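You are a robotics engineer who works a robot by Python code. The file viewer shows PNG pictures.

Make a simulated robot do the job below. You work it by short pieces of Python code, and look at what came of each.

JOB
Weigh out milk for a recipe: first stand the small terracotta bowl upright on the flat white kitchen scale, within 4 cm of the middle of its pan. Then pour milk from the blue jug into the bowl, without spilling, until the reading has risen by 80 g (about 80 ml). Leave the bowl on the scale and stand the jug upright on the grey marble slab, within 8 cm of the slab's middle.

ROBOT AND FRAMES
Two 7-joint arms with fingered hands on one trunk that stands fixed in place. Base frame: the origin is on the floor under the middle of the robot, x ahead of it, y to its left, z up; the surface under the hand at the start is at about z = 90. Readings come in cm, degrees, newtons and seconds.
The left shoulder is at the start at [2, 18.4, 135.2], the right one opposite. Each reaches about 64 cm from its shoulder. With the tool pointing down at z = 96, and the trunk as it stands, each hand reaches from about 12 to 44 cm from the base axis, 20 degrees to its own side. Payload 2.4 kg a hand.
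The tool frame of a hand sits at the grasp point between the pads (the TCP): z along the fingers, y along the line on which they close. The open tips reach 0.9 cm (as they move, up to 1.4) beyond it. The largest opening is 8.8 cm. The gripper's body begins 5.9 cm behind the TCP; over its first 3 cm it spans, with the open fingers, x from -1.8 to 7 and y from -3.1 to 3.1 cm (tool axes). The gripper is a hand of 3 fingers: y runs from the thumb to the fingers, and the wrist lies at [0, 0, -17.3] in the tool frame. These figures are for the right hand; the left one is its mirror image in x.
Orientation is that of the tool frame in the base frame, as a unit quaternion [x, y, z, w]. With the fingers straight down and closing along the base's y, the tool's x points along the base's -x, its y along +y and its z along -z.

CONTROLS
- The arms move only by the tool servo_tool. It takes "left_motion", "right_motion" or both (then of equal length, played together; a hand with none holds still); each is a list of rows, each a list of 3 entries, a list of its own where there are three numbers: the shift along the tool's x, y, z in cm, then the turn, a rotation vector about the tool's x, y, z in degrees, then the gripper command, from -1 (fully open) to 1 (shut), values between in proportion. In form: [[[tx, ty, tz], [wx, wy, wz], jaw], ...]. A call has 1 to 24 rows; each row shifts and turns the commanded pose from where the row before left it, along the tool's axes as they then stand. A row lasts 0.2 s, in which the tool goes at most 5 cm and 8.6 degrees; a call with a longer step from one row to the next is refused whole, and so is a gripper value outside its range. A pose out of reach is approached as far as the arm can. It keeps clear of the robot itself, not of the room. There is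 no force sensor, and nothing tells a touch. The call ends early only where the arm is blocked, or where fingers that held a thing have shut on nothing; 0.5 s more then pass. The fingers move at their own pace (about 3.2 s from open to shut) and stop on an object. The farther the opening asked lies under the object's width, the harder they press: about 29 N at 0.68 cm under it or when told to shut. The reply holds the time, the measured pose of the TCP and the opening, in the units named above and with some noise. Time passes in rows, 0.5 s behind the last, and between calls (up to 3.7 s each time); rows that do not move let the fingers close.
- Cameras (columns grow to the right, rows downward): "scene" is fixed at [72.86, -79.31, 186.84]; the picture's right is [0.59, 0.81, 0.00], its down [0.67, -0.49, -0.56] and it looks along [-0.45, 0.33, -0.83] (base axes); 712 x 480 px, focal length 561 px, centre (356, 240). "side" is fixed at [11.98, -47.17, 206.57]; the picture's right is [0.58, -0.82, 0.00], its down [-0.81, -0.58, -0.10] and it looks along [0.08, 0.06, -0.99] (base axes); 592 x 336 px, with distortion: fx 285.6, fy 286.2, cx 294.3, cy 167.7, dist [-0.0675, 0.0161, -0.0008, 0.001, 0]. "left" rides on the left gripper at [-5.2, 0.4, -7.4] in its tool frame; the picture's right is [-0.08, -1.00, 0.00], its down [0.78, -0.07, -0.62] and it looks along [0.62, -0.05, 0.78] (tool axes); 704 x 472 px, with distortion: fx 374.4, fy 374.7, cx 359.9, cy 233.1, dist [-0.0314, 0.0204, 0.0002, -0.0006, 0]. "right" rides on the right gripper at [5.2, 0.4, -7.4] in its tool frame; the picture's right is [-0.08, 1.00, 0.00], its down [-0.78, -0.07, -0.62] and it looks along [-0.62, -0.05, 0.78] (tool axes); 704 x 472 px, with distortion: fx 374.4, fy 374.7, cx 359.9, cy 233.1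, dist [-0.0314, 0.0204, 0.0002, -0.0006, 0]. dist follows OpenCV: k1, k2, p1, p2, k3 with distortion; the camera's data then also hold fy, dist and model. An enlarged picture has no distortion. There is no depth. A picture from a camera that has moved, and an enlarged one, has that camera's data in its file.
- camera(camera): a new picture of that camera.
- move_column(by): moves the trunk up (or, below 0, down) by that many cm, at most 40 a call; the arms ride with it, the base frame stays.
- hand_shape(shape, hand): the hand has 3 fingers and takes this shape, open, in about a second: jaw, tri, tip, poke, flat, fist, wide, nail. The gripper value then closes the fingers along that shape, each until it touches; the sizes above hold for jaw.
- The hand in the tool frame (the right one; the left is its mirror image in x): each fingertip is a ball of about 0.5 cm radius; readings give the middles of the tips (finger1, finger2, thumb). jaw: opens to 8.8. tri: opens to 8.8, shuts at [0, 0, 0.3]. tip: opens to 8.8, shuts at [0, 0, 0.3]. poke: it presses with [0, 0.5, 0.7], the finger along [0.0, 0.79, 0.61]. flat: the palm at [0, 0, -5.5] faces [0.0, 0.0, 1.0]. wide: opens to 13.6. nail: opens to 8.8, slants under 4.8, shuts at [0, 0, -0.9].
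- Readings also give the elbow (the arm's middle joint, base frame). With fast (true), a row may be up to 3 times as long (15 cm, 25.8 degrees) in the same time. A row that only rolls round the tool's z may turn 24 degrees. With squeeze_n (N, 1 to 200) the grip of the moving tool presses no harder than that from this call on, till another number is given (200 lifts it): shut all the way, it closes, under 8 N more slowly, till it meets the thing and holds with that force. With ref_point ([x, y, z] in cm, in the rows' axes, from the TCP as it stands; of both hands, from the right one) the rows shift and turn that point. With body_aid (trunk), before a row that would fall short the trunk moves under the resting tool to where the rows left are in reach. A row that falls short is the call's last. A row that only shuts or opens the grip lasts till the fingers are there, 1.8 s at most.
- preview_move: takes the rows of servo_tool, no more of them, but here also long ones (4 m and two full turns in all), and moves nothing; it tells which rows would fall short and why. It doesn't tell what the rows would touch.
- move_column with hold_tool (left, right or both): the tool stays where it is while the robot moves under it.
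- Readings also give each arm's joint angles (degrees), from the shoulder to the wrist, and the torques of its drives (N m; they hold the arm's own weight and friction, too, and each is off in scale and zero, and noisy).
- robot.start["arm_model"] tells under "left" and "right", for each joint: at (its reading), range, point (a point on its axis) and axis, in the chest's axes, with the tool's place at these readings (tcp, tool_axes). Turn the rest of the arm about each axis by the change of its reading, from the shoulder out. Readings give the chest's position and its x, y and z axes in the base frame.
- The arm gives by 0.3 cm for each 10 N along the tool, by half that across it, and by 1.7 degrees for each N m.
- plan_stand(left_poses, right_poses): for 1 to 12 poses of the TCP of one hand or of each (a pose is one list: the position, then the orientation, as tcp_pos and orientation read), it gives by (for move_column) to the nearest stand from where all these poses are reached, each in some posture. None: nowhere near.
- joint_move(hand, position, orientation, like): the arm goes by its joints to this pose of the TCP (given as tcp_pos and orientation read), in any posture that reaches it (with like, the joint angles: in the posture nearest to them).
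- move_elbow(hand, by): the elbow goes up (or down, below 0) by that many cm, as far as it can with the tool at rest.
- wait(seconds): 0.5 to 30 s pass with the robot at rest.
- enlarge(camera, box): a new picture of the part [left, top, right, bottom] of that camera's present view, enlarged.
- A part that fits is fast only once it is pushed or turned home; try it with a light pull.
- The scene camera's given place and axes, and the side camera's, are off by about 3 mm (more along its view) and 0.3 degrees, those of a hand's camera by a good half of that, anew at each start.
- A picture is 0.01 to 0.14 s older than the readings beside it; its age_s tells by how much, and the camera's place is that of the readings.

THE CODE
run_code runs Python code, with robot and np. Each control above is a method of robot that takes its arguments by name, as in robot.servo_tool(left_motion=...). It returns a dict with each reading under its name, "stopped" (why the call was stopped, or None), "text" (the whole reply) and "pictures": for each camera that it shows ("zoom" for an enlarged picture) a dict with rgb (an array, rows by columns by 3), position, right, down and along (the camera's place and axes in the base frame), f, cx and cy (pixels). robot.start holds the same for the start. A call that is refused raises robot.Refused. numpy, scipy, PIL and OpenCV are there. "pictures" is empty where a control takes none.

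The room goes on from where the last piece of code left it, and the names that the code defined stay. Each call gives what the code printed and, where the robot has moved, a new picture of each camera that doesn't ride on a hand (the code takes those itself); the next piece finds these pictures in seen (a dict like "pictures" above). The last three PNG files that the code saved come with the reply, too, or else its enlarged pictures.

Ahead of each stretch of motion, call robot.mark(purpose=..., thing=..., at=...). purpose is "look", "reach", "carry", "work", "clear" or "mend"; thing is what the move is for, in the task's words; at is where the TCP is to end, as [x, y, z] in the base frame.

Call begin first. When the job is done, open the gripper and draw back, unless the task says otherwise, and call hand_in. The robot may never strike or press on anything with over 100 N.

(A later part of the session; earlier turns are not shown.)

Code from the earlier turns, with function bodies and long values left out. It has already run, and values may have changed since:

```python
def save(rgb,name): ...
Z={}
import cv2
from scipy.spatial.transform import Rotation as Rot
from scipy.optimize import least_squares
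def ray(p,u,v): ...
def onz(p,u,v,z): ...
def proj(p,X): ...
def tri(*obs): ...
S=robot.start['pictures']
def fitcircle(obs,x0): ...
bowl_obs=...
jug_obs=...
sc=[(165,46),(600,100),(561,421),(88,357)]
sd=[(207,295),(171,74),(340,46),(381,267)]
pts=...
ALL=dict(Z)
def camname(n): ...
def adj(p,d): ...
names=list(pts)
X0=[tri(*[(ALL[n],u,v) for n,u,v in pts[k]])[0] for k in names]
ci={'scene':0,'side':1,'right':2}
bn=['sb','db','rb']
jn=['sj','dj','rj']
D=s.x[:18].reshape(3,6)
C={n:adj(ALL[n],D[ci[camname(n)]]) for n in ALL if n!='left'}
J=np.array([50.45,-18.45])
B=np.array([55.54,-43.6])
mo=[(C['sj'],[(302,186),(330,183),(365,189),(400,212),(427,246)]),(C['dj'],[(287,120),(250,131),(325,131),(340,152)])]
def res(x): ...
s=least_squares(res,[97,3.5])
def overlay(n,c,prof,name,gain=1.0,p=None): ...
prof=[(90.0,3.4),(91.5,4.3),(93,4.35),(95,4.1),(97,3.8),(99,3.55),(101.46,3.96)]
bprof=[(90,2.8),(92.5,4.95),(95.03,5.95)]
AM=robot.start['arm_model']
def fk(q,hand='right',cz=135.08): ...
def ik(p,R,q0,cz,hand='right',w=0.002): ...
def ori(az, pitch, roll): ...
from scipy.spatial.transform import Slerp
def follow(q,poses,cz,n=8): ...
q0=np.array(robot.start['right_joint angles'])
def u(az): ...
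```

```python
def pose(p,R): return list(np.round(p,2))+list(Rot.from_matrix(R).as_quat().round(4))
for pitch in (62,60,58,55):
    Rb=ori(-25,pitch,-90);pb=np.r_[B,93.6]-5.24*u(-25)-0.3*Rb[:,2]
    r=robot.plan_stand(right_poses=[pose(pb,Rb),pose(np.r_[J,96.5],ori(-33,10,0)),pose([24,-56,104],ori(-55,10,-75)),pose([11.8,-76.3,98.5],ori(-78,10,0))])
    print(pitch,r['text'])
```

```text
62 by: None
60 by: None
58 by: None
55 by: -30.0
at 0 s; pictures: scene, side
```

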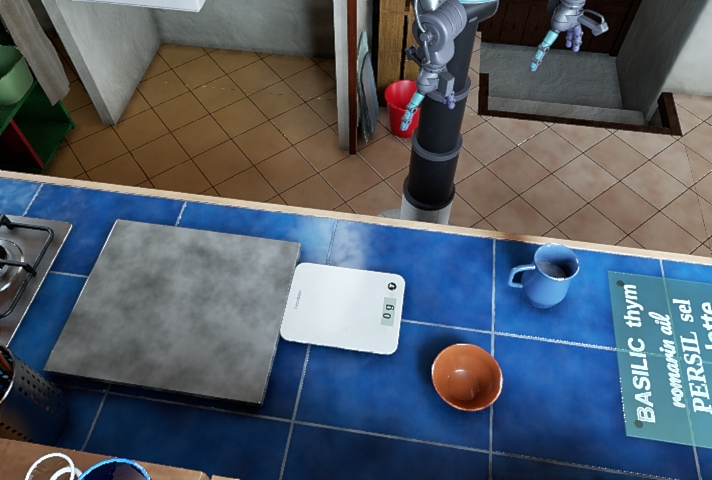

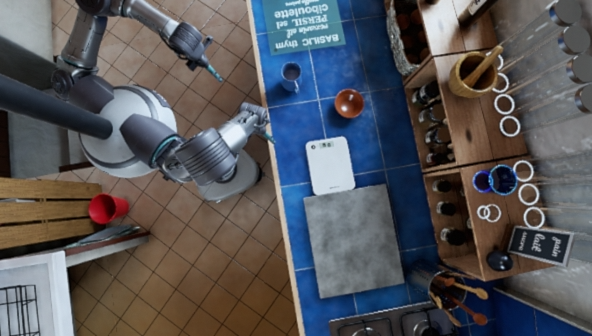

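```python
ST=dict(robot.start)
def cur(h='right'): return np.array(ST[h+'_tcp_pos'],float),Rot.from_quat(ST[h+'_orientation']).as_matrix()
def torows(p,R,seq):
    rows=[]
    for p1,R1,g in seq:
        p1=np.array(p1,float)
        rows.append([[float(v) for v in R.T@(p1-p)],[float(v) for v in Rot.from_matrix(R.T@R1).as_rotvec(degrees=True)],float(g)]);p,R=p1,R1
    return rows
def ease(n,a=0.25):
    t=(np.arange(n)+.5)/n;v=np.minimum(1,np.minimum(t,1-t)/a+0.15);return np.cumsum(v)/v.sum()
def path(P,Rs,g,n,ts=None,a=0.25):
    # Bezier through control points P, paced by arc length; rotations Rs at fractions ts
    from math import comb
    P=np.array(P,float);k=len(P)-1;t=np.linspace(0,1,400)
    Q=sum(comb(k,i)*(t**i*(1-t)**(k-i))[:,None]*P[i] for i in range(k+1))
    L=np.r_[0,np.cumsum(np.linalg.norm(np.diff(Q,axis=0),axis=1)+1e-9)];L/=L[-1]
    ts=np.linspace(0,1,len(Rs)) if ts is None else ts
    sl_=Slerp(ts,Rot.from_matrix(Rs))
    return [(np.array([np.interp(s,L,Q[:,j]) for j in range(3)]),sl_(np.clip(s,ts[0],ts[-1])).as_matrix(),g) for s in ease(n,a)]
def mx(rows): return len(rows),round(max(np.linalg.norm(r[0]) for r in rows),2),round(max(np.linalg.norm(r[1]) for r in rows),2)
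p,R=cur()
for dz in(20,23,26):
  for pitch in (60,57,54):
    Rb=ori(-25,pitch,-90);pb=np.r_[B,93.6+dz]-5.24*u(-25)-0.3*Rb[:,2]
    seq=path([p,pb-5*Rb[:,2]],[R,Rb],0,16)+path([pb-5*Rb[:,2],pb],[Rb,Rb],0,4)
    r=robot.preview_move(right_motion=torows(p,R,seq));print(dz,pitch,r['text'])
```

```text
20 60 every row is in reach
right fingertips at the last pose, as now bent (base frame): [[55.0, -42.5, 116.0], [54.3, -43.9, 116.0], [46.8, -39.6, 111.1]]
20 57 every row is in reach
right fingertips at the last pose, as now bent (base frame): [[54.9, -42.5, 116.2], [54.2, -43.9, 116.2], [47.0, -39.7, 110.9]]
20 54 every row is in reach
right fingertips at the last pose, as now bent (base frame): [[54.7, -42.4, 116.4], [54.0, -43.8, 116.4], [47.1, -39.7, 110.7]]
23 60 every row is in reach
right fingertips at the last pose, as now bent (base frame): [[55.0, -42.5, 119.0], [54.3, -43.9, 119.0], [46.8, -39.6, 114.1]]
23 57 every row is in reach
right fingertips at the last pose, as now bent (base frame): [[54.8, -42.5, 119.2], [54.2, -43.9, 119.2], [46.9, -39.6, 113.9]]
23 54 every row is in reach
right fingertips at the last pose, as now bent (base frame): [[54.7, -42.4, 119.4], [54.1, -43.8, 119.4], [47.1, -39.7, 113.7]]
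26 60 every row is in reach
right fingertips at the last pose, as now bent (base frame): [[55.0, -42.5, 122.0], [54.3, -43.9, 122.0], [46.8, -39.6, 117.1]]
26 57 every row is in reach
right fingertips at the last pose, as now bent (base frame): [[54.8, -42.5, 122.2], [54.2, -43.9, 122.2], [46.9, -39.7, 116.9]]
26 54 every row is in reach
right fingertips at the last pose, as now bent (base frame): [[54.7, -42.4, 122.4], [54.1, -43.8, 122.4], [47.1, -39.7, 116.7]]
at 0 s; pictures: scene, side
```

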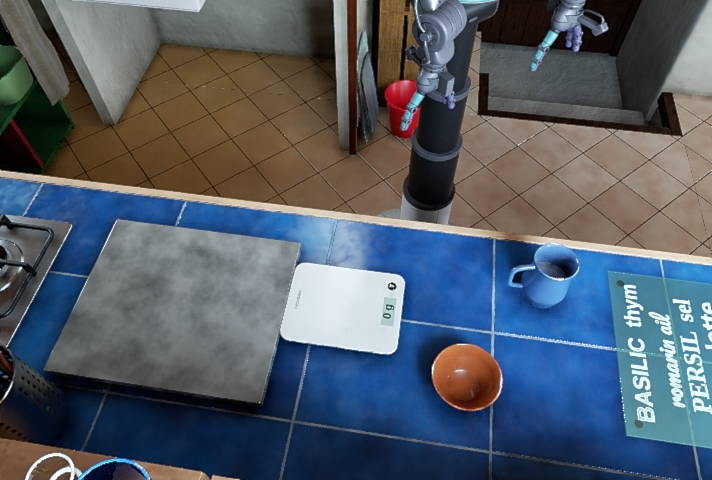

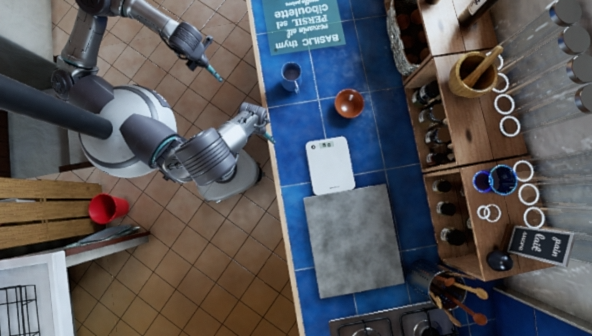

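```python
dz=np.array([0,0,22.])
Rb=ori(-25,59,-90);pb=np.r_[B,93.6]-5.24*u(-25)-0.3*Rb[:,2]
BT=np.array([30.0,-52.55])
Rs_=ori(-48,59,-90);ps=np.r_[BT,95.5]-5.24*u(-48)-0.3*Rs_[:,2]
Rj=ori(-33,12,0);pj=np.r_[J,96.5]
Rp=ori(-50,12,0);Rp2=Rot.from_rotvec(-np.radians(80)*u(-50)).as_matrix()@Rp
seq=[(pb-5*Rb[:,2],Rb),(pb,Rb),(pb+[-2,0,6],Rb),(ps+[0,0,4],Rs_),(ps,Rs_),(ps-7*Rs_[:,2],Rs_),([33,-24,102],ori(-36,25,-25)),(pj-8*Rj[:,2],Rj),(pj,Rj),(pj+[0,0,8],Rj),([33,-38,108],ori(-42,12,0)),([25,-57,108],Rp),([25,-57,104],Rp2),([23,-59,106],Rp),([11.8,-76.3,102],ori(-76,12,0)),([11.8,-76.3,98.5],ori(-76,12,0)),([9.5,-67,101],ori(-76,12,0))]
rows=torows(*cur(),[(np.array(a)+dz,b,0) for a,b in seq])
pl,Rl=cur('left')
for tgt in ([23,22,125],):
    lrows=torows(pl,Rl,[(tgt,Rl,-1)]*len(rows))
    print(robot.preview_move(right_motion=rows,left_motion=lrows)['text'])
print(robot.preview_move(right_motion=rows)['text'])
```

```text
right hand would fall short: row 7, 8 (row 7: joint 1, 4 at its end (1 is at the shoulder); short by 12.8 cm and 36.0 degrees; another posture of the arm reaches the last pose; with body_aid the robot looks for a place from which the rows are in reach)
left fingertips at the last pose, as now bent (base frame): [[23.8, 26.8, 124.8], [22.2, 26.8, 124.8], [23.0, 16.9, 124.8]]
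right fingertips at the last pose, as now bent (base frame): [[4.8, -68.8, 123.7], [4.8, -68.4, 122.2], [14.4, -66.1, 123.0]]
right hand would fall short: row 7, 8, 9, 10, 11 (row 7: joint 1, 4 at its end (1 is at the shoulder); short by 12.8 cm and 36.0 degrees; another posture of the arm reaches the last pose; with body_aid the robot looks for a place from which the rows are in reach)
right fingertips at the last pose, as now bent (base frame): [[4.8, -68.8, 123.7], [4.8, -68.4, 122.2], [14.4, -66.1, 123.0]]
at 0 s; pictures: scene, side
```

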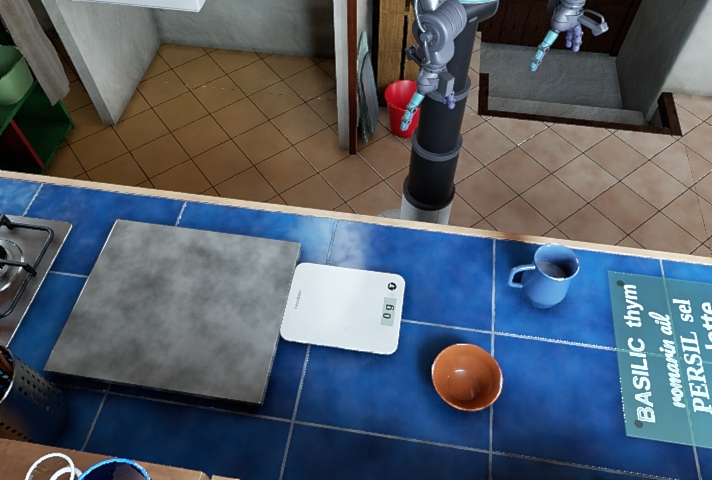

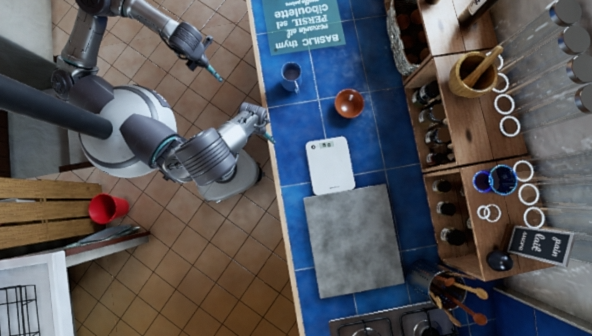

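```python
SH=np.array([1.97,-18.42])
def wristarc(p0,R0,p1,R1,g,n,bump=0,a=0.25,rb=0):
    w0=p0-17.3*R0[:,2];w1=p1-17.3*R1[:,2]
    c=lambda w:np.array([np.hypot(*(w[:2]-SH)),np.arctan2(w[1]-SH[1],w[0]-SH[0]),w[2]])
    sl_=Slerp([0,1],Rot.from_matrix([R0,R1]));out=[]
    for s in np.clip(ease(n,a),0,1):
        r,t,z=c(w0)*(1-s)+c(w1)*s;R=sl_(s).as_matrix();r+=rb*4*s*(1-s)
        out.append((np.array([SH[0]+r*np.cos(t),SH[1]+r*np.sin(t),z+bump*4*s*(1-s)])+17.3*R[:,2],R,g))
    return out
for azj in (-33,-25):
    Rj=ori(azj,12,0)
    arc=wristarc(ps-6*Rs_[:,2]+[0,0,1],Rs_,pj-7*Rj[:,2],Rj,0,5,a=0.01)
    print([a[0].round(1) for a in arc])
    arc2=wristarc(pj+[0,0,8],Rj,np.array([25,-57,108.]),Rp,0,4,a=0.01)
    print([a[0].round(1) for a in arc2])
    seq=[(pb-5*Rb[:,2],Rb),(pb,Rb),(pb+[-2,0,6],Rb),(ps+[0,0,4],Rs_),(ps,Rs_),(ps-6*Rs_[:,2]+[0,0,1],Rs_)]+[a[:2] for a in arc]+[(pj,Rj),(pj+[0,0,8],Rj)]+[a[:2] for a in arc2]+[([25,-57,104],Rp2),([23,-59,106],Rp),([11.8,-76.3,102],ori(-76,12,0)),([11.8,-76.3,98.5],ori(-76,12,0)),([9.5,-67,101],ori(-76,12,0))]
    rows=torows(*cur(),[(np.array(a)+dz,b,0) for a,b in seq])
    lrows=torows(pl,Rl,[([23,22,125],Rl,-1)]*len(rows))
    print(robot.preview_move(right_motion=rows,left_motion=lrows)['text'])
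```

```text
[array([ 32.9, -41.1, 100.1]), array([ 39.8, -35. ,  99. ]), array([ 44.4, -28.3,  98.5]), array([ 46.1, -21.4,  98.2]), array([ 44.7, -14.7,  98. ])]
[array([ 49. , -31.5, 105.4]), array([ 43.6, -43. , 106.2]), array([ 35.2, -51.7, 107.1]), array([ 25., -57., 108.])]
every row is in reach
left fingertips at the last pose, as now bent (base frame): [[23.8, 26.8, 124.8], [22.2, 26.8, 124.8], [23.0, 16.9, 124.8]]
right fingertips at the last pose, as now bent (base frame): [[4.9, -68.8, 123.7], [4.8, -68.5, 122.2], [14.4, -66.1, 123.0]]
[array([ 32.3, -40.7,  99.9]), array([ 38.8, -34.5,  98.8]), array([ 43.1, -27.9,  98.2]), array([ 45. , -21.5,  98. ]), array([ 44.2, -15.6,  98. ])]
[array([ 48.7, -31.2, 105.4]), array([ 43.3, -42.5, 106.2]), array([ 35.1, -51.3, 107.1]), array([ 25., -57., 108.])]
every row is in reach
left fingertips at the last pose, as now bent (base frame): [[23.8, 26.8, 124.8], [22.2, 26.8, 124.8], [23.0, 16.9, 124.8]]
right fingertips at the last pose, as now bent (base frame): [[4.8, -68.8, 123.7], [4.8, -68.4, 122.1], [14.4, -66.1, 123.0]]
at 0 s; pictures: scene, side
```

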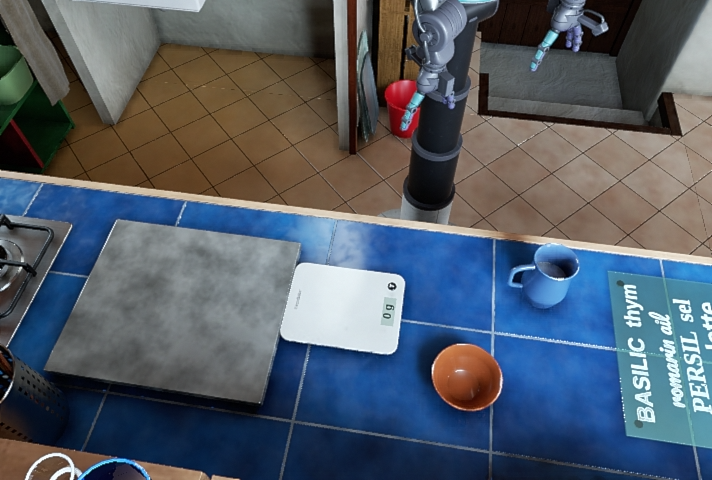

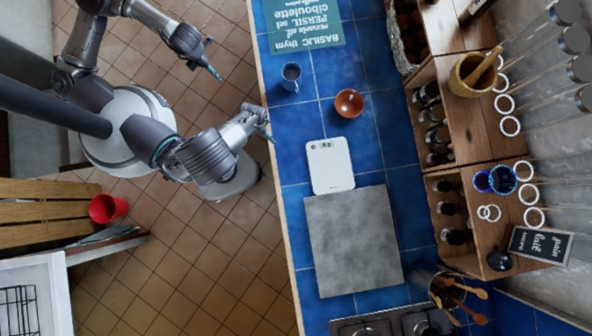

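```python
def upd(r):
    ST.update({k:v for k,v in r.items() if k!='pictures'})
    print('t',r.get('time'),'stop',r['stopped'],'tcp',r['right_tcp_pos'],'gap',r['right_finger_gap'],'q',r['right_joint angles'],'elb',r['right_elbow'],'chest',r['chest position'])
    return r
def go(seq,start=None,**kw):
    global CMD
    rows=torows(*(start or cur()),seq);print('rows',mx(rows))
    r=upd(robot.servo_tool(right_motion=rows,**kw));CMD=(np.array(seq[-1][0]),seq[-1][1])
    p,R=cur();print('err',(p-CMD[0]).round(2),Rot.from_matrix(R@CMD[1].T).as_rotvec(degrees=True).round(2));return r
robot.mark(purpose='reach',thing='small terracotta bowl',at=[float(v) for v in pb.round(1)])
upd(robot.move_column(by=-21))
p,R=cur();pl,Rl=cur('left')
pre=pb-4*Rb[:,2]
seq=path([p,pre+[-4,1.5,3],pre],[R,Rb],0.2,14)
lrows=torows(pl,Rl,path([pl,[24,21,pl[2]]],[Rl,Rl],-1,14))
pv=robot.preview_move(right_motion=torows(p,R,seq),left_motion=lrows);print(pv['text'],mx(torows(p,R,seq)))
if pv['text'].startswith('every'):
    r=go(seq,left_motion=lrows);print(r['text']);print(r['pictures'].keys())
    c=robot.camera(camera='right')['pictures']['right'];Z['r1']=c;overlay(None,B,bprof,'r1.png',1.2,p=c)
```

```text
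t 3.1 stop None tcp [21.78, -27.28, 99.52] gap 8.8 q [169.4, 27.2, -15.0, 136.8, -45.2, -33.0, -71.2] elb [8.09, -29.68, 134.18] chest [0.01, -0.03, 114.24]
every row is in reach
left fingertips at the last pose, as now bent (base frame): [[24.9, 25.9, 103.9], [23.3, 25.8, 103.9], [24.1, 15.9, 103.9]]
right fingertips at the last pose, as now bent (base frame): [[53.1, -41.7, 99.5], [52.5, -43.2, 99.5], [45.1, -38.8, 94.5]] (14, np.float64(2.65), np.float64(10.25))
rows (14, np.float64(2.65), np.float64(10.25))
Traceback (most recent call last):
  File "code13", line 19, in <module>
    r=go(seq,left_motion=lrows);print(r['text']);print(r['pictures'].keys())
  File "code13", line 9, in go
    r=upd(robot.servo_tool(right_motion=rows,**kw));CMD=(np.array(seq[-1][0]),seq[-1][1])
          ~~~~~~~~~~~~~~~~^^^^^^^^^^^^^^^^^^^^^^^^
Refused: row 3 steps farther than a row can; nothing moved
at 3 s; pictures: scene, side
```

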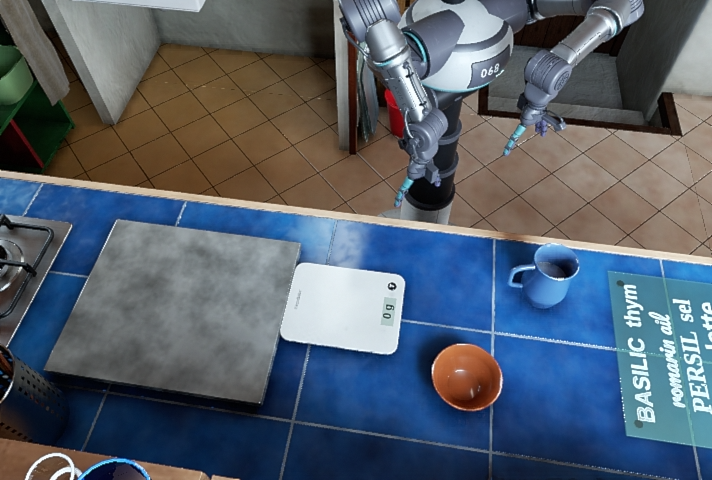

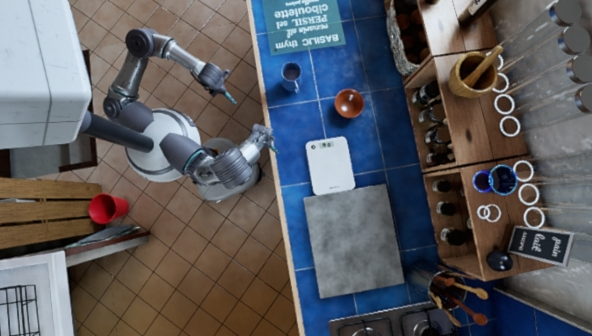

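```python
seq=path([p,pre+[-4,1.5,3],pre],[R,Rb],0.2,18)
lrows=torows(pl,Rl,path([pl,[24,21,pl[2]]],[Rl,Rl],-1,18))
r=go(seq,left_motion=lrows);print(r['text']);print(r['pictures'].keys())
c=robot.camera(camera='right')['pictures']['right'];Z['r1']=c;overlay(None,B,bprof,'r1.png',1.2,p=c)
```

```text
rows (18, np.float64(2.06), np.float64(7.97))
t 7.1 stop None tcp [48.86, -40.47, 97.41] gap 3.46 q [117.0, 22.4, -12.2, 57.4, 2.8, -26.3, -2.2] elb [22.61, -28.05, 121.98] chest [0.01, -0.01, 114.23]
err [ 0.08 -0.02  0.12] [ 0.16 -0.21  0.13]
time: 7.1
left_tcp_pos: [23.96, 21.0, 104.26]
left_orientation: [-0.001, 1.0, 0.0, 0.001]
left_finger_gap: 8.77
left_shape: jaw
left_fingertips: [[-0.87, 4.91, 0.25], [0.73, 4.93, 0.27], [0.03, -4.96, 0.32]]
left_joint angles: [131.5, 66.6, 63.9, 133.0, 109.9, 88.8, -27.5]
left_joint torques: [4.49, -3.02, 2.15, -0.79, 0.02, 0.0, 0.0]
left_elbow: [11.51, 39.66, 121.18]
right_tcp_pos: [48.86, -40.47, 97.41]
right_orientation: [0.812, 0.518, 0.146, 0.225]
right_finger_gap: 3.46
right_shape: jaw
right_fingertips: [[0.79, 2.41, 0.38], [-0.83, 2.32, 0.39], [0.06, -2.37, 0.31]]
right_joint angles: [117.0, 22.4, -12.2, 57.4, 2.8, -26.3, -2.2]
right_joint torques: [8.0, -1.32, -0.18, -2.18, -0.01, 0.26, -0.03]
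right_elbow: [22.61, -28.05, 121.98]
left joints allow a turn about the tool's z of: [140.0, -200.0]
right joints allow a turn about the tool's z of: [200.0, -200.0]
trunk travel left (down, up): [-35.6, 47.4]
chest position: [0.01, -0.01, 114.23]
chest axes: [[1.0, 0.0, -0.0002], [0.0, 1.0, 0.0], [0.0002, 0.0, 1.0]]
dict_keys([])
at 7 s; pictures: scene, side, r1.png
```

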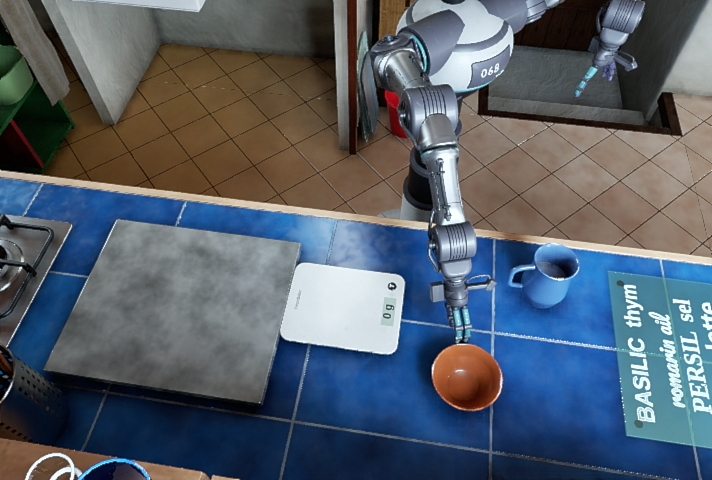

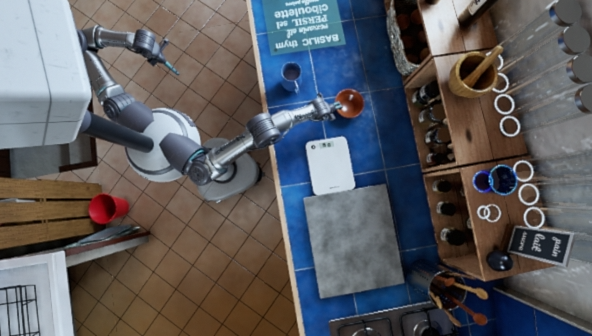

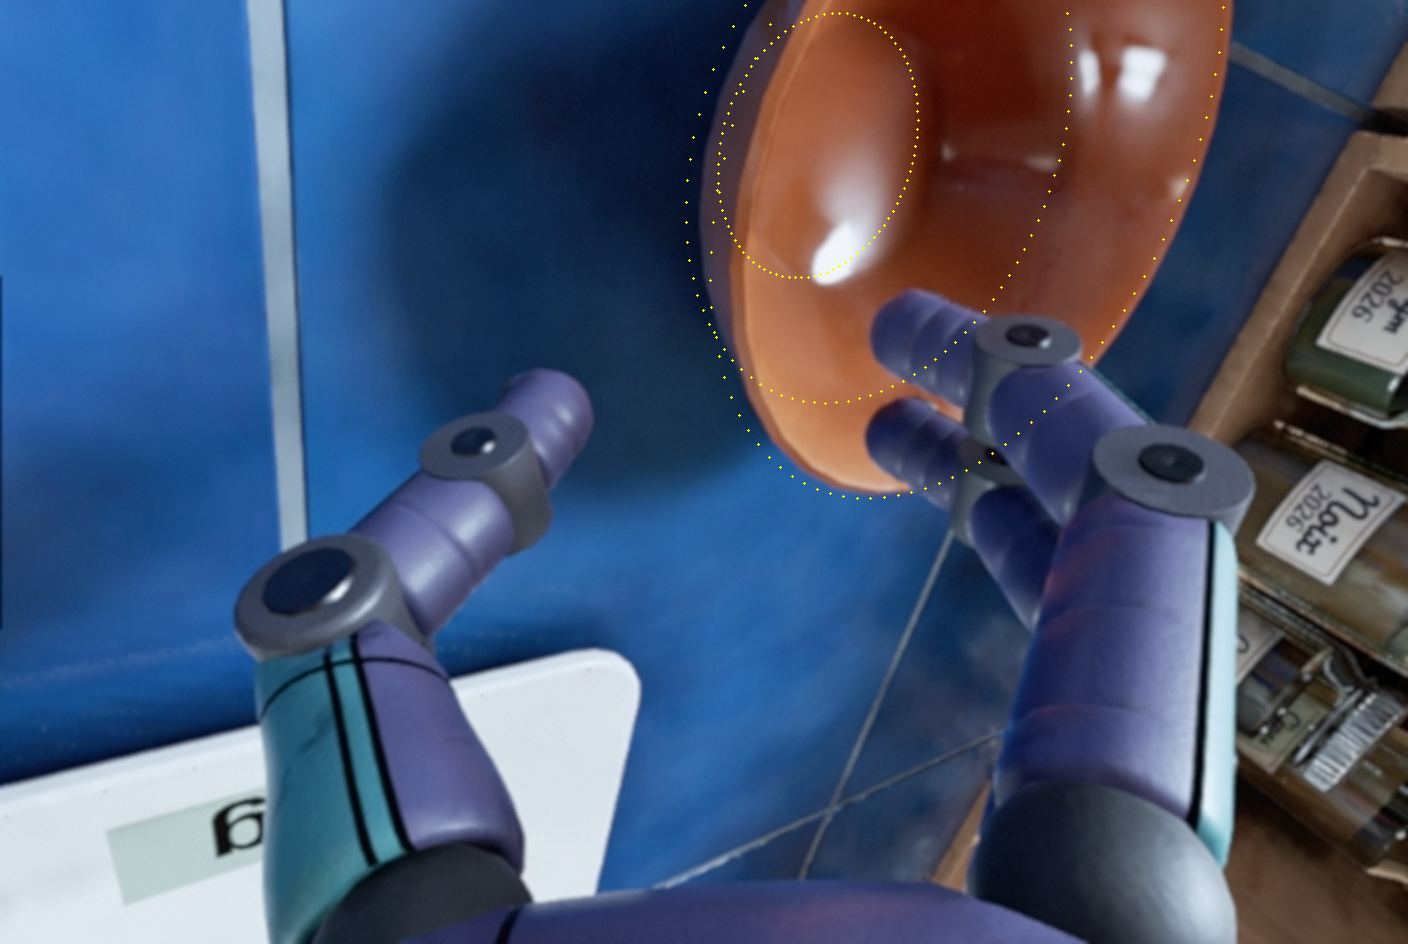

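```python
pb=np.r_[B,93.5]-(5.2-0.15)*u(-25)-0.3*Rb[:,2]
robot.mark(purpose='reach',thing='small terracotta bowl',at=[float(v) for v in pb.round(1)])
p,R=cur()
seq=path([p,pb],[R,Rb],0.2,5)
seq=[(a,b,g) for (a,b,_),g in zip(seq,[.25,.32,.4,.47,.52])]+[(pb,Rb,1)]*3
r=go(seq);print(r['right_fingertips'])
c=robot.camera(camera='right')['pictures']['right'];Z['r2']=c;overlay(None,B,bprof,'r2.png',1.2,p=c)
def zoom(cam,box,name=None):
    z=robot.enlarge(camera=cam,box=box)['pictures']['zoom']
    if name: save(z['rgb'],name)
    return adj(z,D[ci[cam]]) if cam in('scene','side') else z
z=zoom('scene',[400,310,540,420]);overlay(None,B,bprof,'z.png',1.2,p=z)
```

```text
rows (8, np.float64(1.04), np.float64(0.07))
t 10.3 stop None tcp [50.83, -41.5, 93.6] gap 0.06 q [100.7, 23.9, -7.7, 35.6, 4.5, -33.3, -2.3] elb [23.75, -28.61, 115.92] chest [0.02, -0.01, 114.23]
err [ 0.01 -0.1  -0.16] [-0.44  0.11  0.05]
[[0.82, 0.55, 0.41], [-0.88, 0.65, 0.28], [0.04, -0.12, 0.13]]
at 10 s; pictures: scene, side, r2.png, z.png
```

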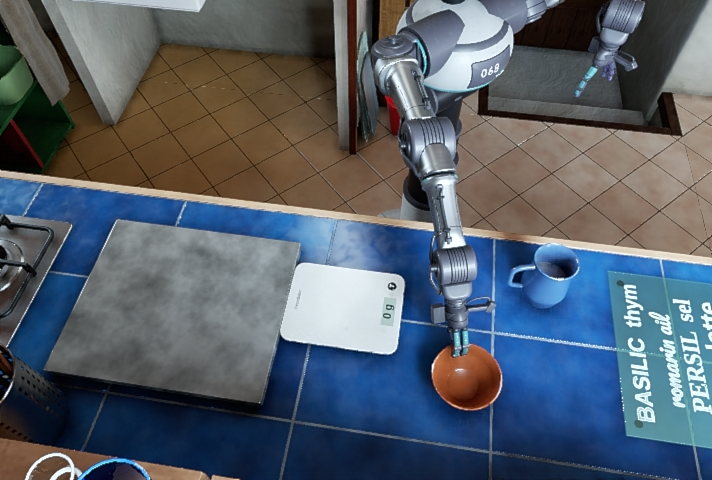

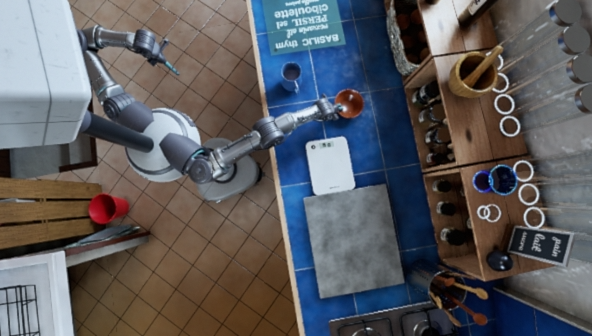

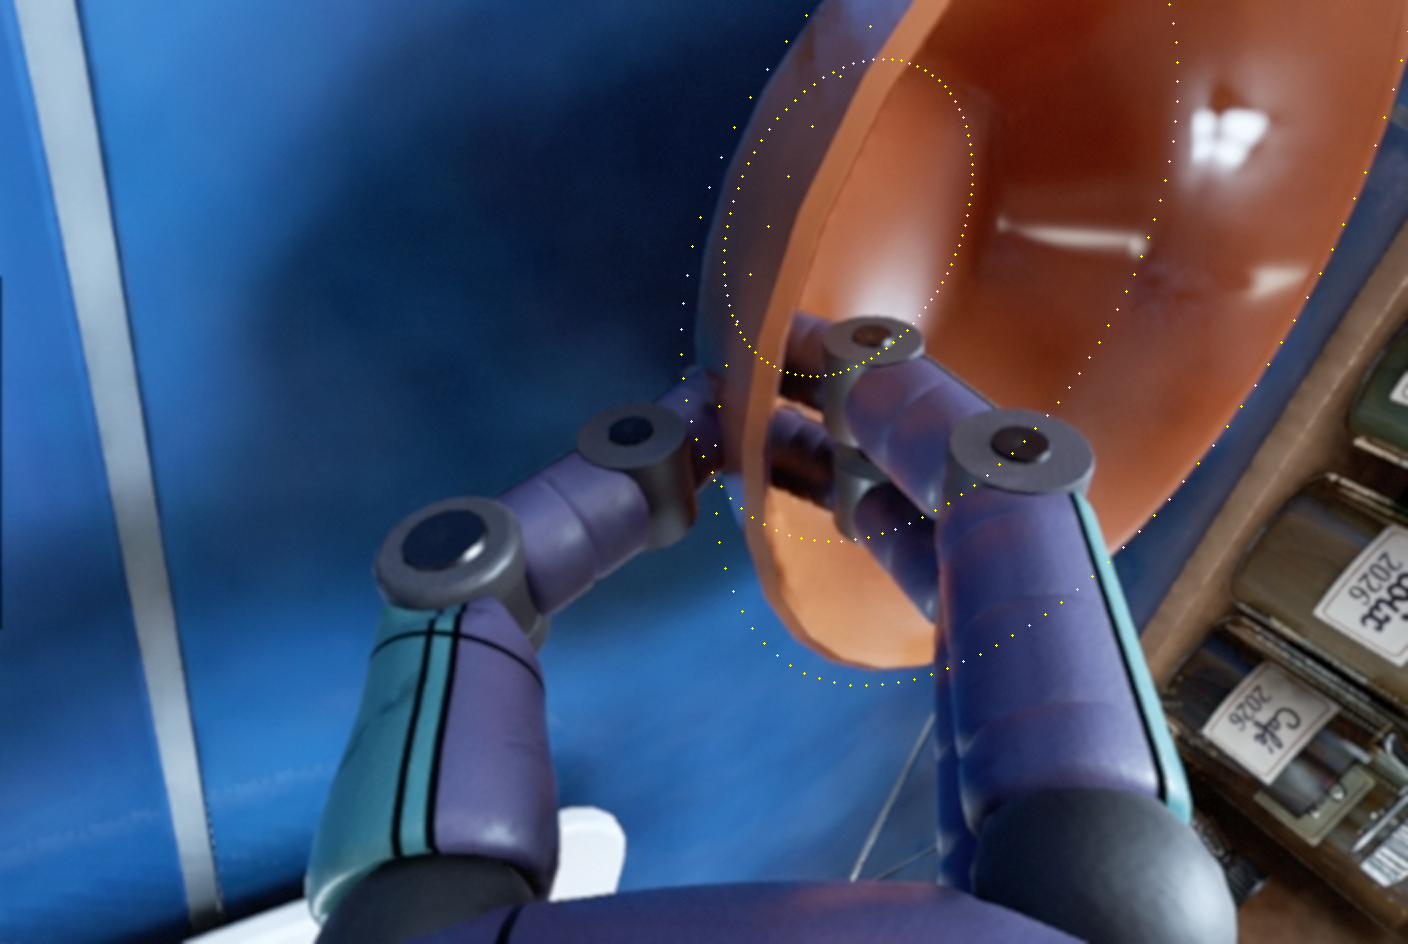

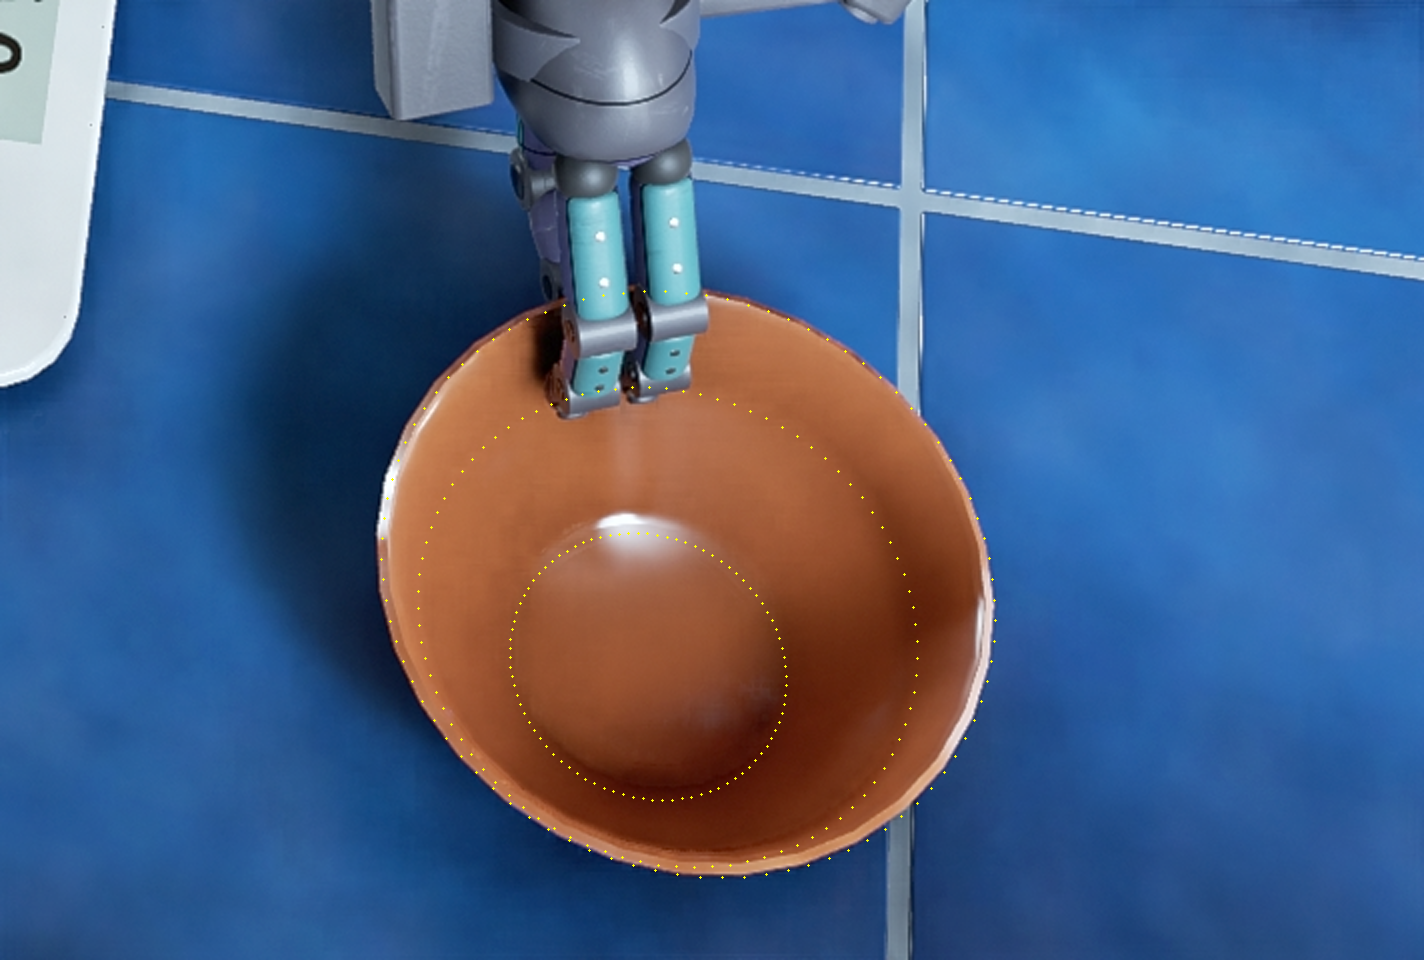

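```python
pg,Rg=cur()
Bt=Rg.T@(np.r_[B,90]-pg);Bax=Rg.T@np.array([0,0,1.])
ps=np.r_[BT,91.9]-Rs_@Bt;print(ps)
robot.mark(purpose='carry',thing='small terracotta bowl',at=[float(v) for v in ps.round(1)])
seq=path([pg,pg+[0,0,4],pg+[-2,-0.8,6]],[Rg,ori(-27,59,-90)],1,7)
r=go(seq);print(r['right_fingertips'])
def overlay3(p,base,ax,prof,name,gain=1.2,sc=2):
    im=np.clip(255*(p['rgb']/255.)**(1/gain),0,255).astype(np.uint8);im=cv2.resize(im,None,fx=sc,fy=sc,interpolation=cv2.INTER_CUBIC)
    t=np.linspace(0,2*np.pi,90);e1=np.cross(ax,[1,0,0.1]);e1/=np.linalg.norm(e1);e2=np.cross(ax,e1)
    for z,r in prof:
        uv=proj(p,base+(z-90)*ax+r*(np.cos(t)[:,None]*e1+np.sin(t)[:,None]*e2))*sc
        for a,b in uv:
            if abs(a)<1e4 and abs(b)<1e4: cv2.circle(im,(int(round(a)),int(round(b))),1,(255,255,0),-1)
    save(im,name)
p,R=cur()
c=robot.camera(camera='right')['pictures']['right'];Z['r3']=c;overlay3(c,p+R@Bt,R@Bax,bprof,'r3.png')
z=zoom('scene',[380,290,540,420]);overlay3(z,p+R@Bt,R@Bax,bprof,'z.png')
```

```text
[ 26.471285   -48.79624036  95.50715386]
rows (7, np.float64(1.12), np.float64(0.36))
t 12.4 stop None tcp [48.75, -42.31, 99.83] gap 0.0 q [117.7, 23.8, -13.5, 51.6, 2.1, -33.1, -1.1] elb [22.24, -28.73, 121.93] chest [0.02, -0.02, 114.23]
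err [-0.08 -0.01  0.23] [ 0.1   0.52 -0.17]
[[0.76, 0.56, 0.52], [-0.85, 0.74, 0.4], [0.03, 0.02, -0.16]]
at 12 s; pictures: scene, side, r3.png, z.png
```

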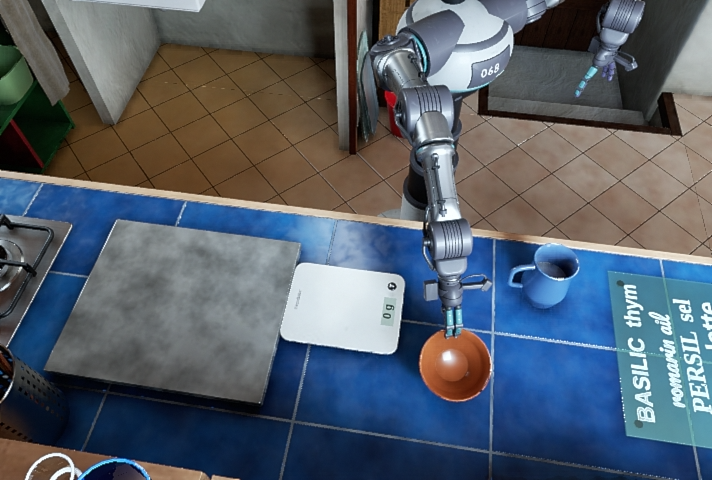

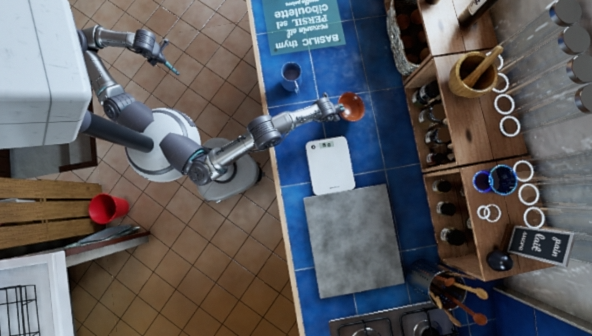

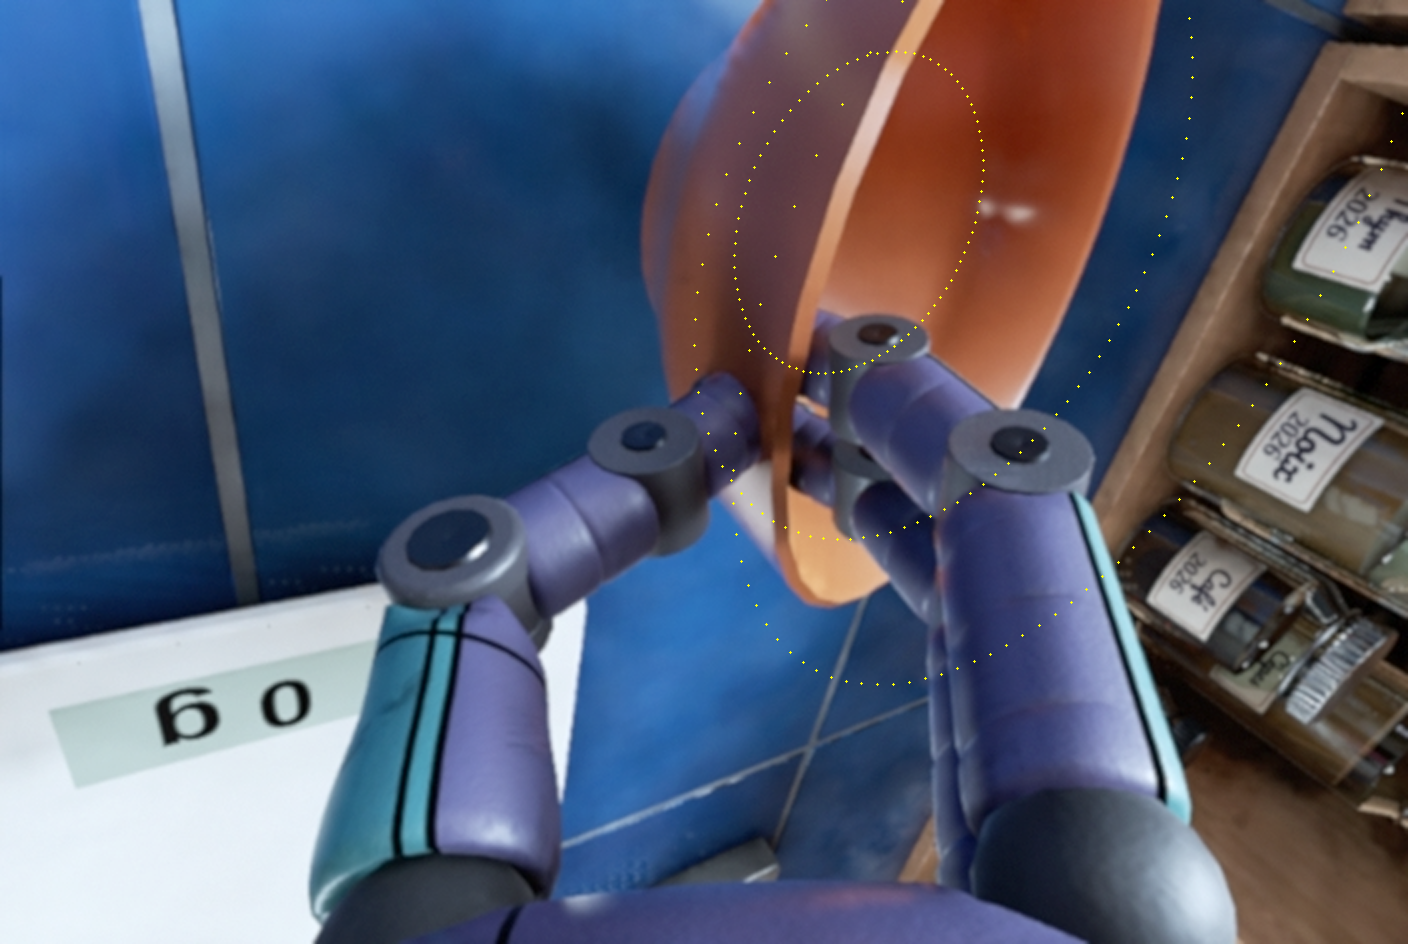

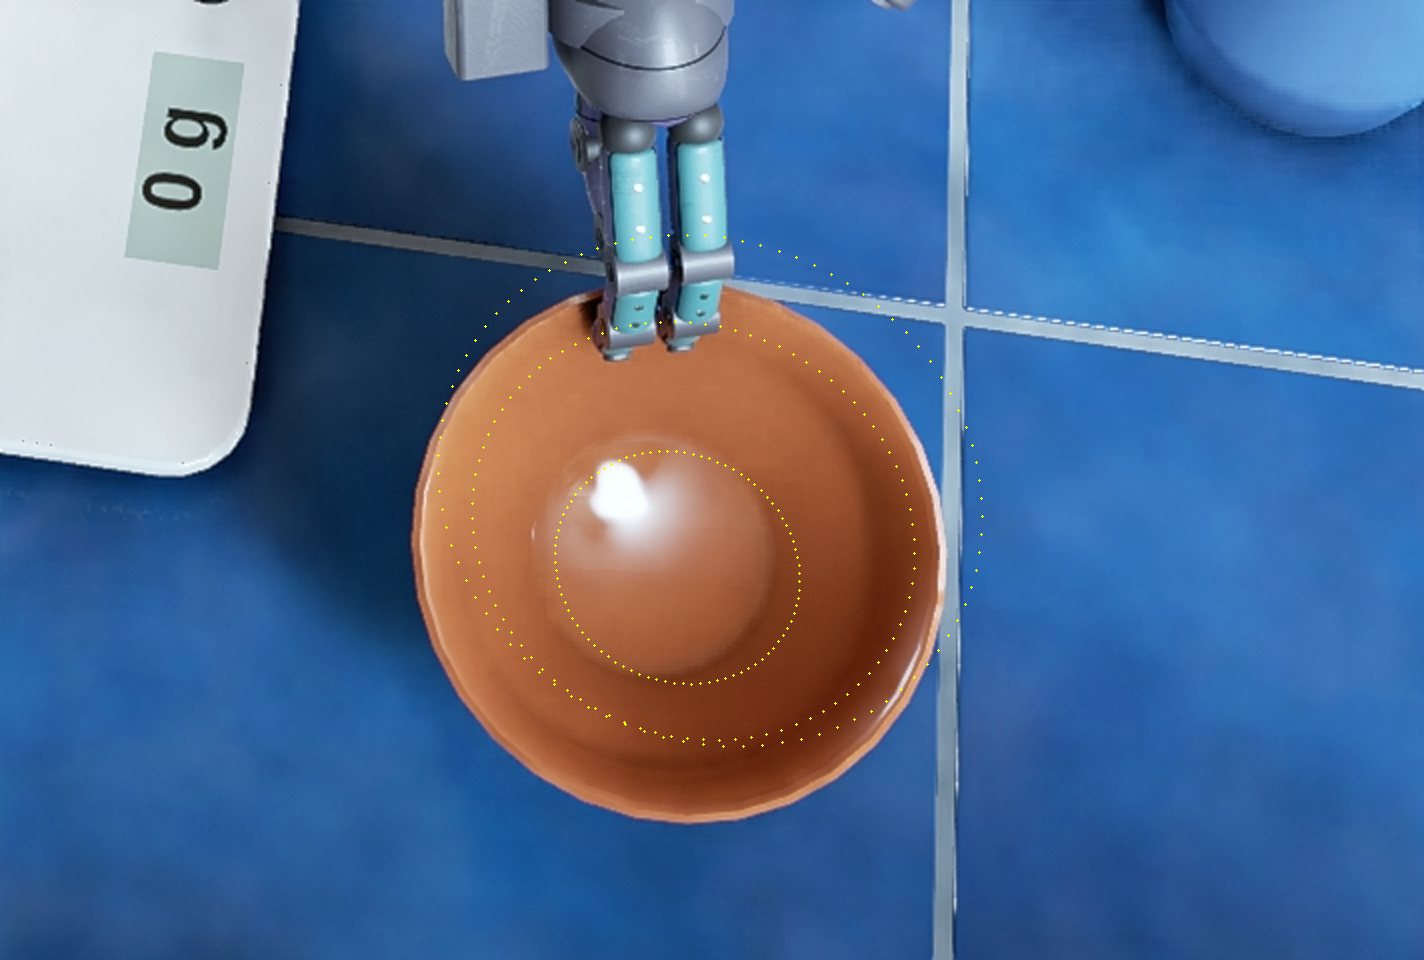

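```python
def fitplanecircle(obs,c0,n0,r):
    def res(x):
        n=np.r_[x[3:5],1];n=n/np.linalg.norm(n);out=[]
        for p,pts in obs:
            for a,b in pts:
                o,d=ray(p,a,b);q=o+d*((x[:3]-o)@n)/(d@n);out.append((np.linalg.norm(q-x[:3])-r)*min(1,0.2+abs(d@n)))
        return out
    s=least_squares(res,np.r_[c0,np.array(n0[:2])/n0[2]]);n=np.r_[s.x[3:5],1];return s.x[:3],n/np.linalg.norm(n),np.round(s.fun,2)
h=lambda L:[(a/2,b/2) for a,b in L]
c3=dict(Z['r3']);c3['position']=c3['position']-0.3*R[:,0]
cc,nn,f=fitplanecircle([(z,h([(412,545),(945,560),(690,823),(530,324),(835,332),(480,725),(880,735),(585,294),(765,294)])),(c3,h([(1160,5),(1115,170),(1040,375),(820,606),(773,500),(815,240),(915,5)]))],[53,-44,98],[.4,-.2,.9],5.95)
print(cc,nn,np.degrees(np.arccos(nn[2])),np.degrees(np.arctan2(nn[1],nn[0])),f)
for t in ST['right_fingertips']:
    w=p+R@np.array(t)-cc;print('tip depth',w@nn,'r',np.linalg.norm(w-(w@nn)*nn))
r=robot.camera(camera='right');c=r['pictures']['right'];print(r['text'][:900])
save(np.vstack([Z['r3']['rgb'],c['rgb']]),'cmp.png')
```

```text
[ 53.58946349 -45.20570414  98.78030206] [ 0.27595174 -0.21567187  0.93666231] 20.501616202934926 -38.009634900391575 [ 0.03 -0.01  0.02 -0.09  0.09  0.05 -0.03 -0.03  0.06  0.05 -0.1   0.07
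 -0.04  0.06  0.05 -0.08]
tip depth -0.9253237966702017 r 5.001927232864651
tip depth -0.6007764916692789 r 4.895107732972429
tip depth -0.8621949774467192 r 5.765724593272337
taken
at 12 s; pictures: cmp.png
```

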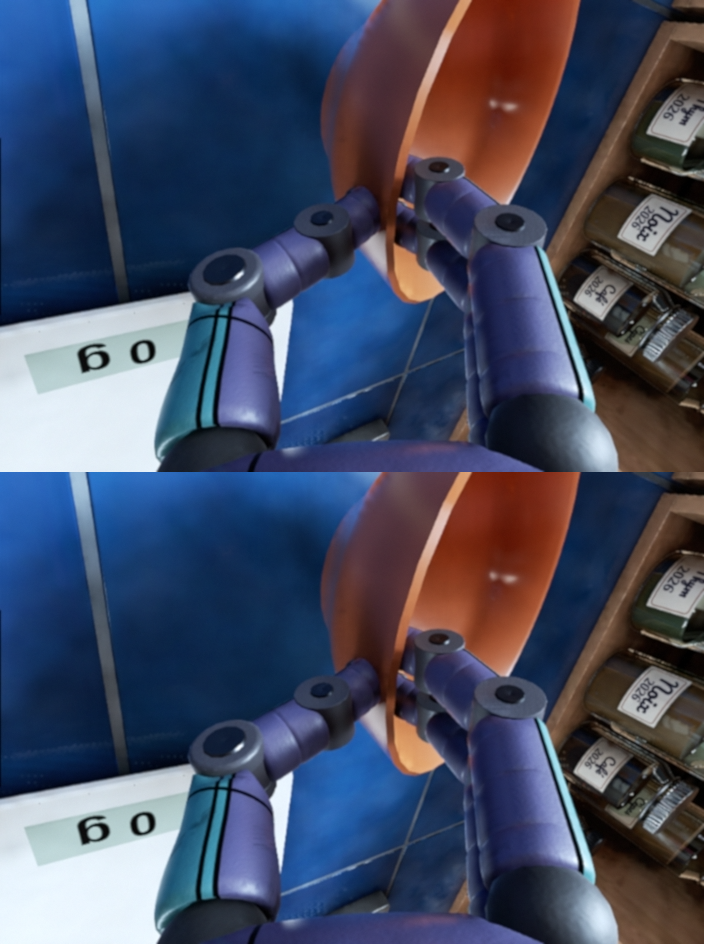

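```python
p,R=cur()
Bt2=R.T@(cc-5.03*nn-p);Bax2=R.T@nn
R1=ori(-46,47,-90);p1=np.r_[BT,99.0]-5.6*u(-48)
seq=path([p,p+[-5,-2,1.5],p1+[4,1,2.0],p1],[R,ori(-38,57,-90),R1],1,16,ts=[0,.6,1],a=0.35)
for a,b,_ in seq[::3]:
    n=b@Bax2;print((a+b@Bt2).round(1),'low',round((a+b@Bt2)[2]-2.8*np.hypot(*n[:2]),2))
r=go(seq);print(r['right_fingertips'])
p,R=cur()
c=robot.camera(camera='right')['pictures']['right'];Z['r4']=c;overlay3(c,p+R@Bt2,R@Bax2,bprof,'r3.png',sc=1)
z=zoom('scene',[260,240,420,370]);overlay3(z,p+R@Bt2,R@Bax2,bprof,'z.png')
```

```text
[ 51.8 -44.3  94.2] low 93.22
[ 48.4 -45.6  94.8] low 93.84
[ 42.8 -47.5  95.1] low 94.22
[ 37.  -49.3  95.1] low 94.27
[ 32.  -51.2  94.8] low 94.22
[ 29.7 -52.   94.2] low 93.8
rows (16, np.float64(1.97), np.float64(2.67))
t 16.0 stop None tcp [26.42, -48.25, 98.68] gap 0.0 q [157.9, 33.0, -45.4, 122.0, -4.8, 23.5, -4.6] elb [11.04, -32.89, 131.39] chest [-0.0, -0.02, 114.23]
err [ 0.17  0.14 -0.32] [-0.04 -0.31  0.16]
[[0.76, 0.56, 0.52], [-0.87, 0.58, 0.4], [-0.02, -0.13, -0.06]]
at 16 s; pictures: scene, side, r3.png, z.png
```

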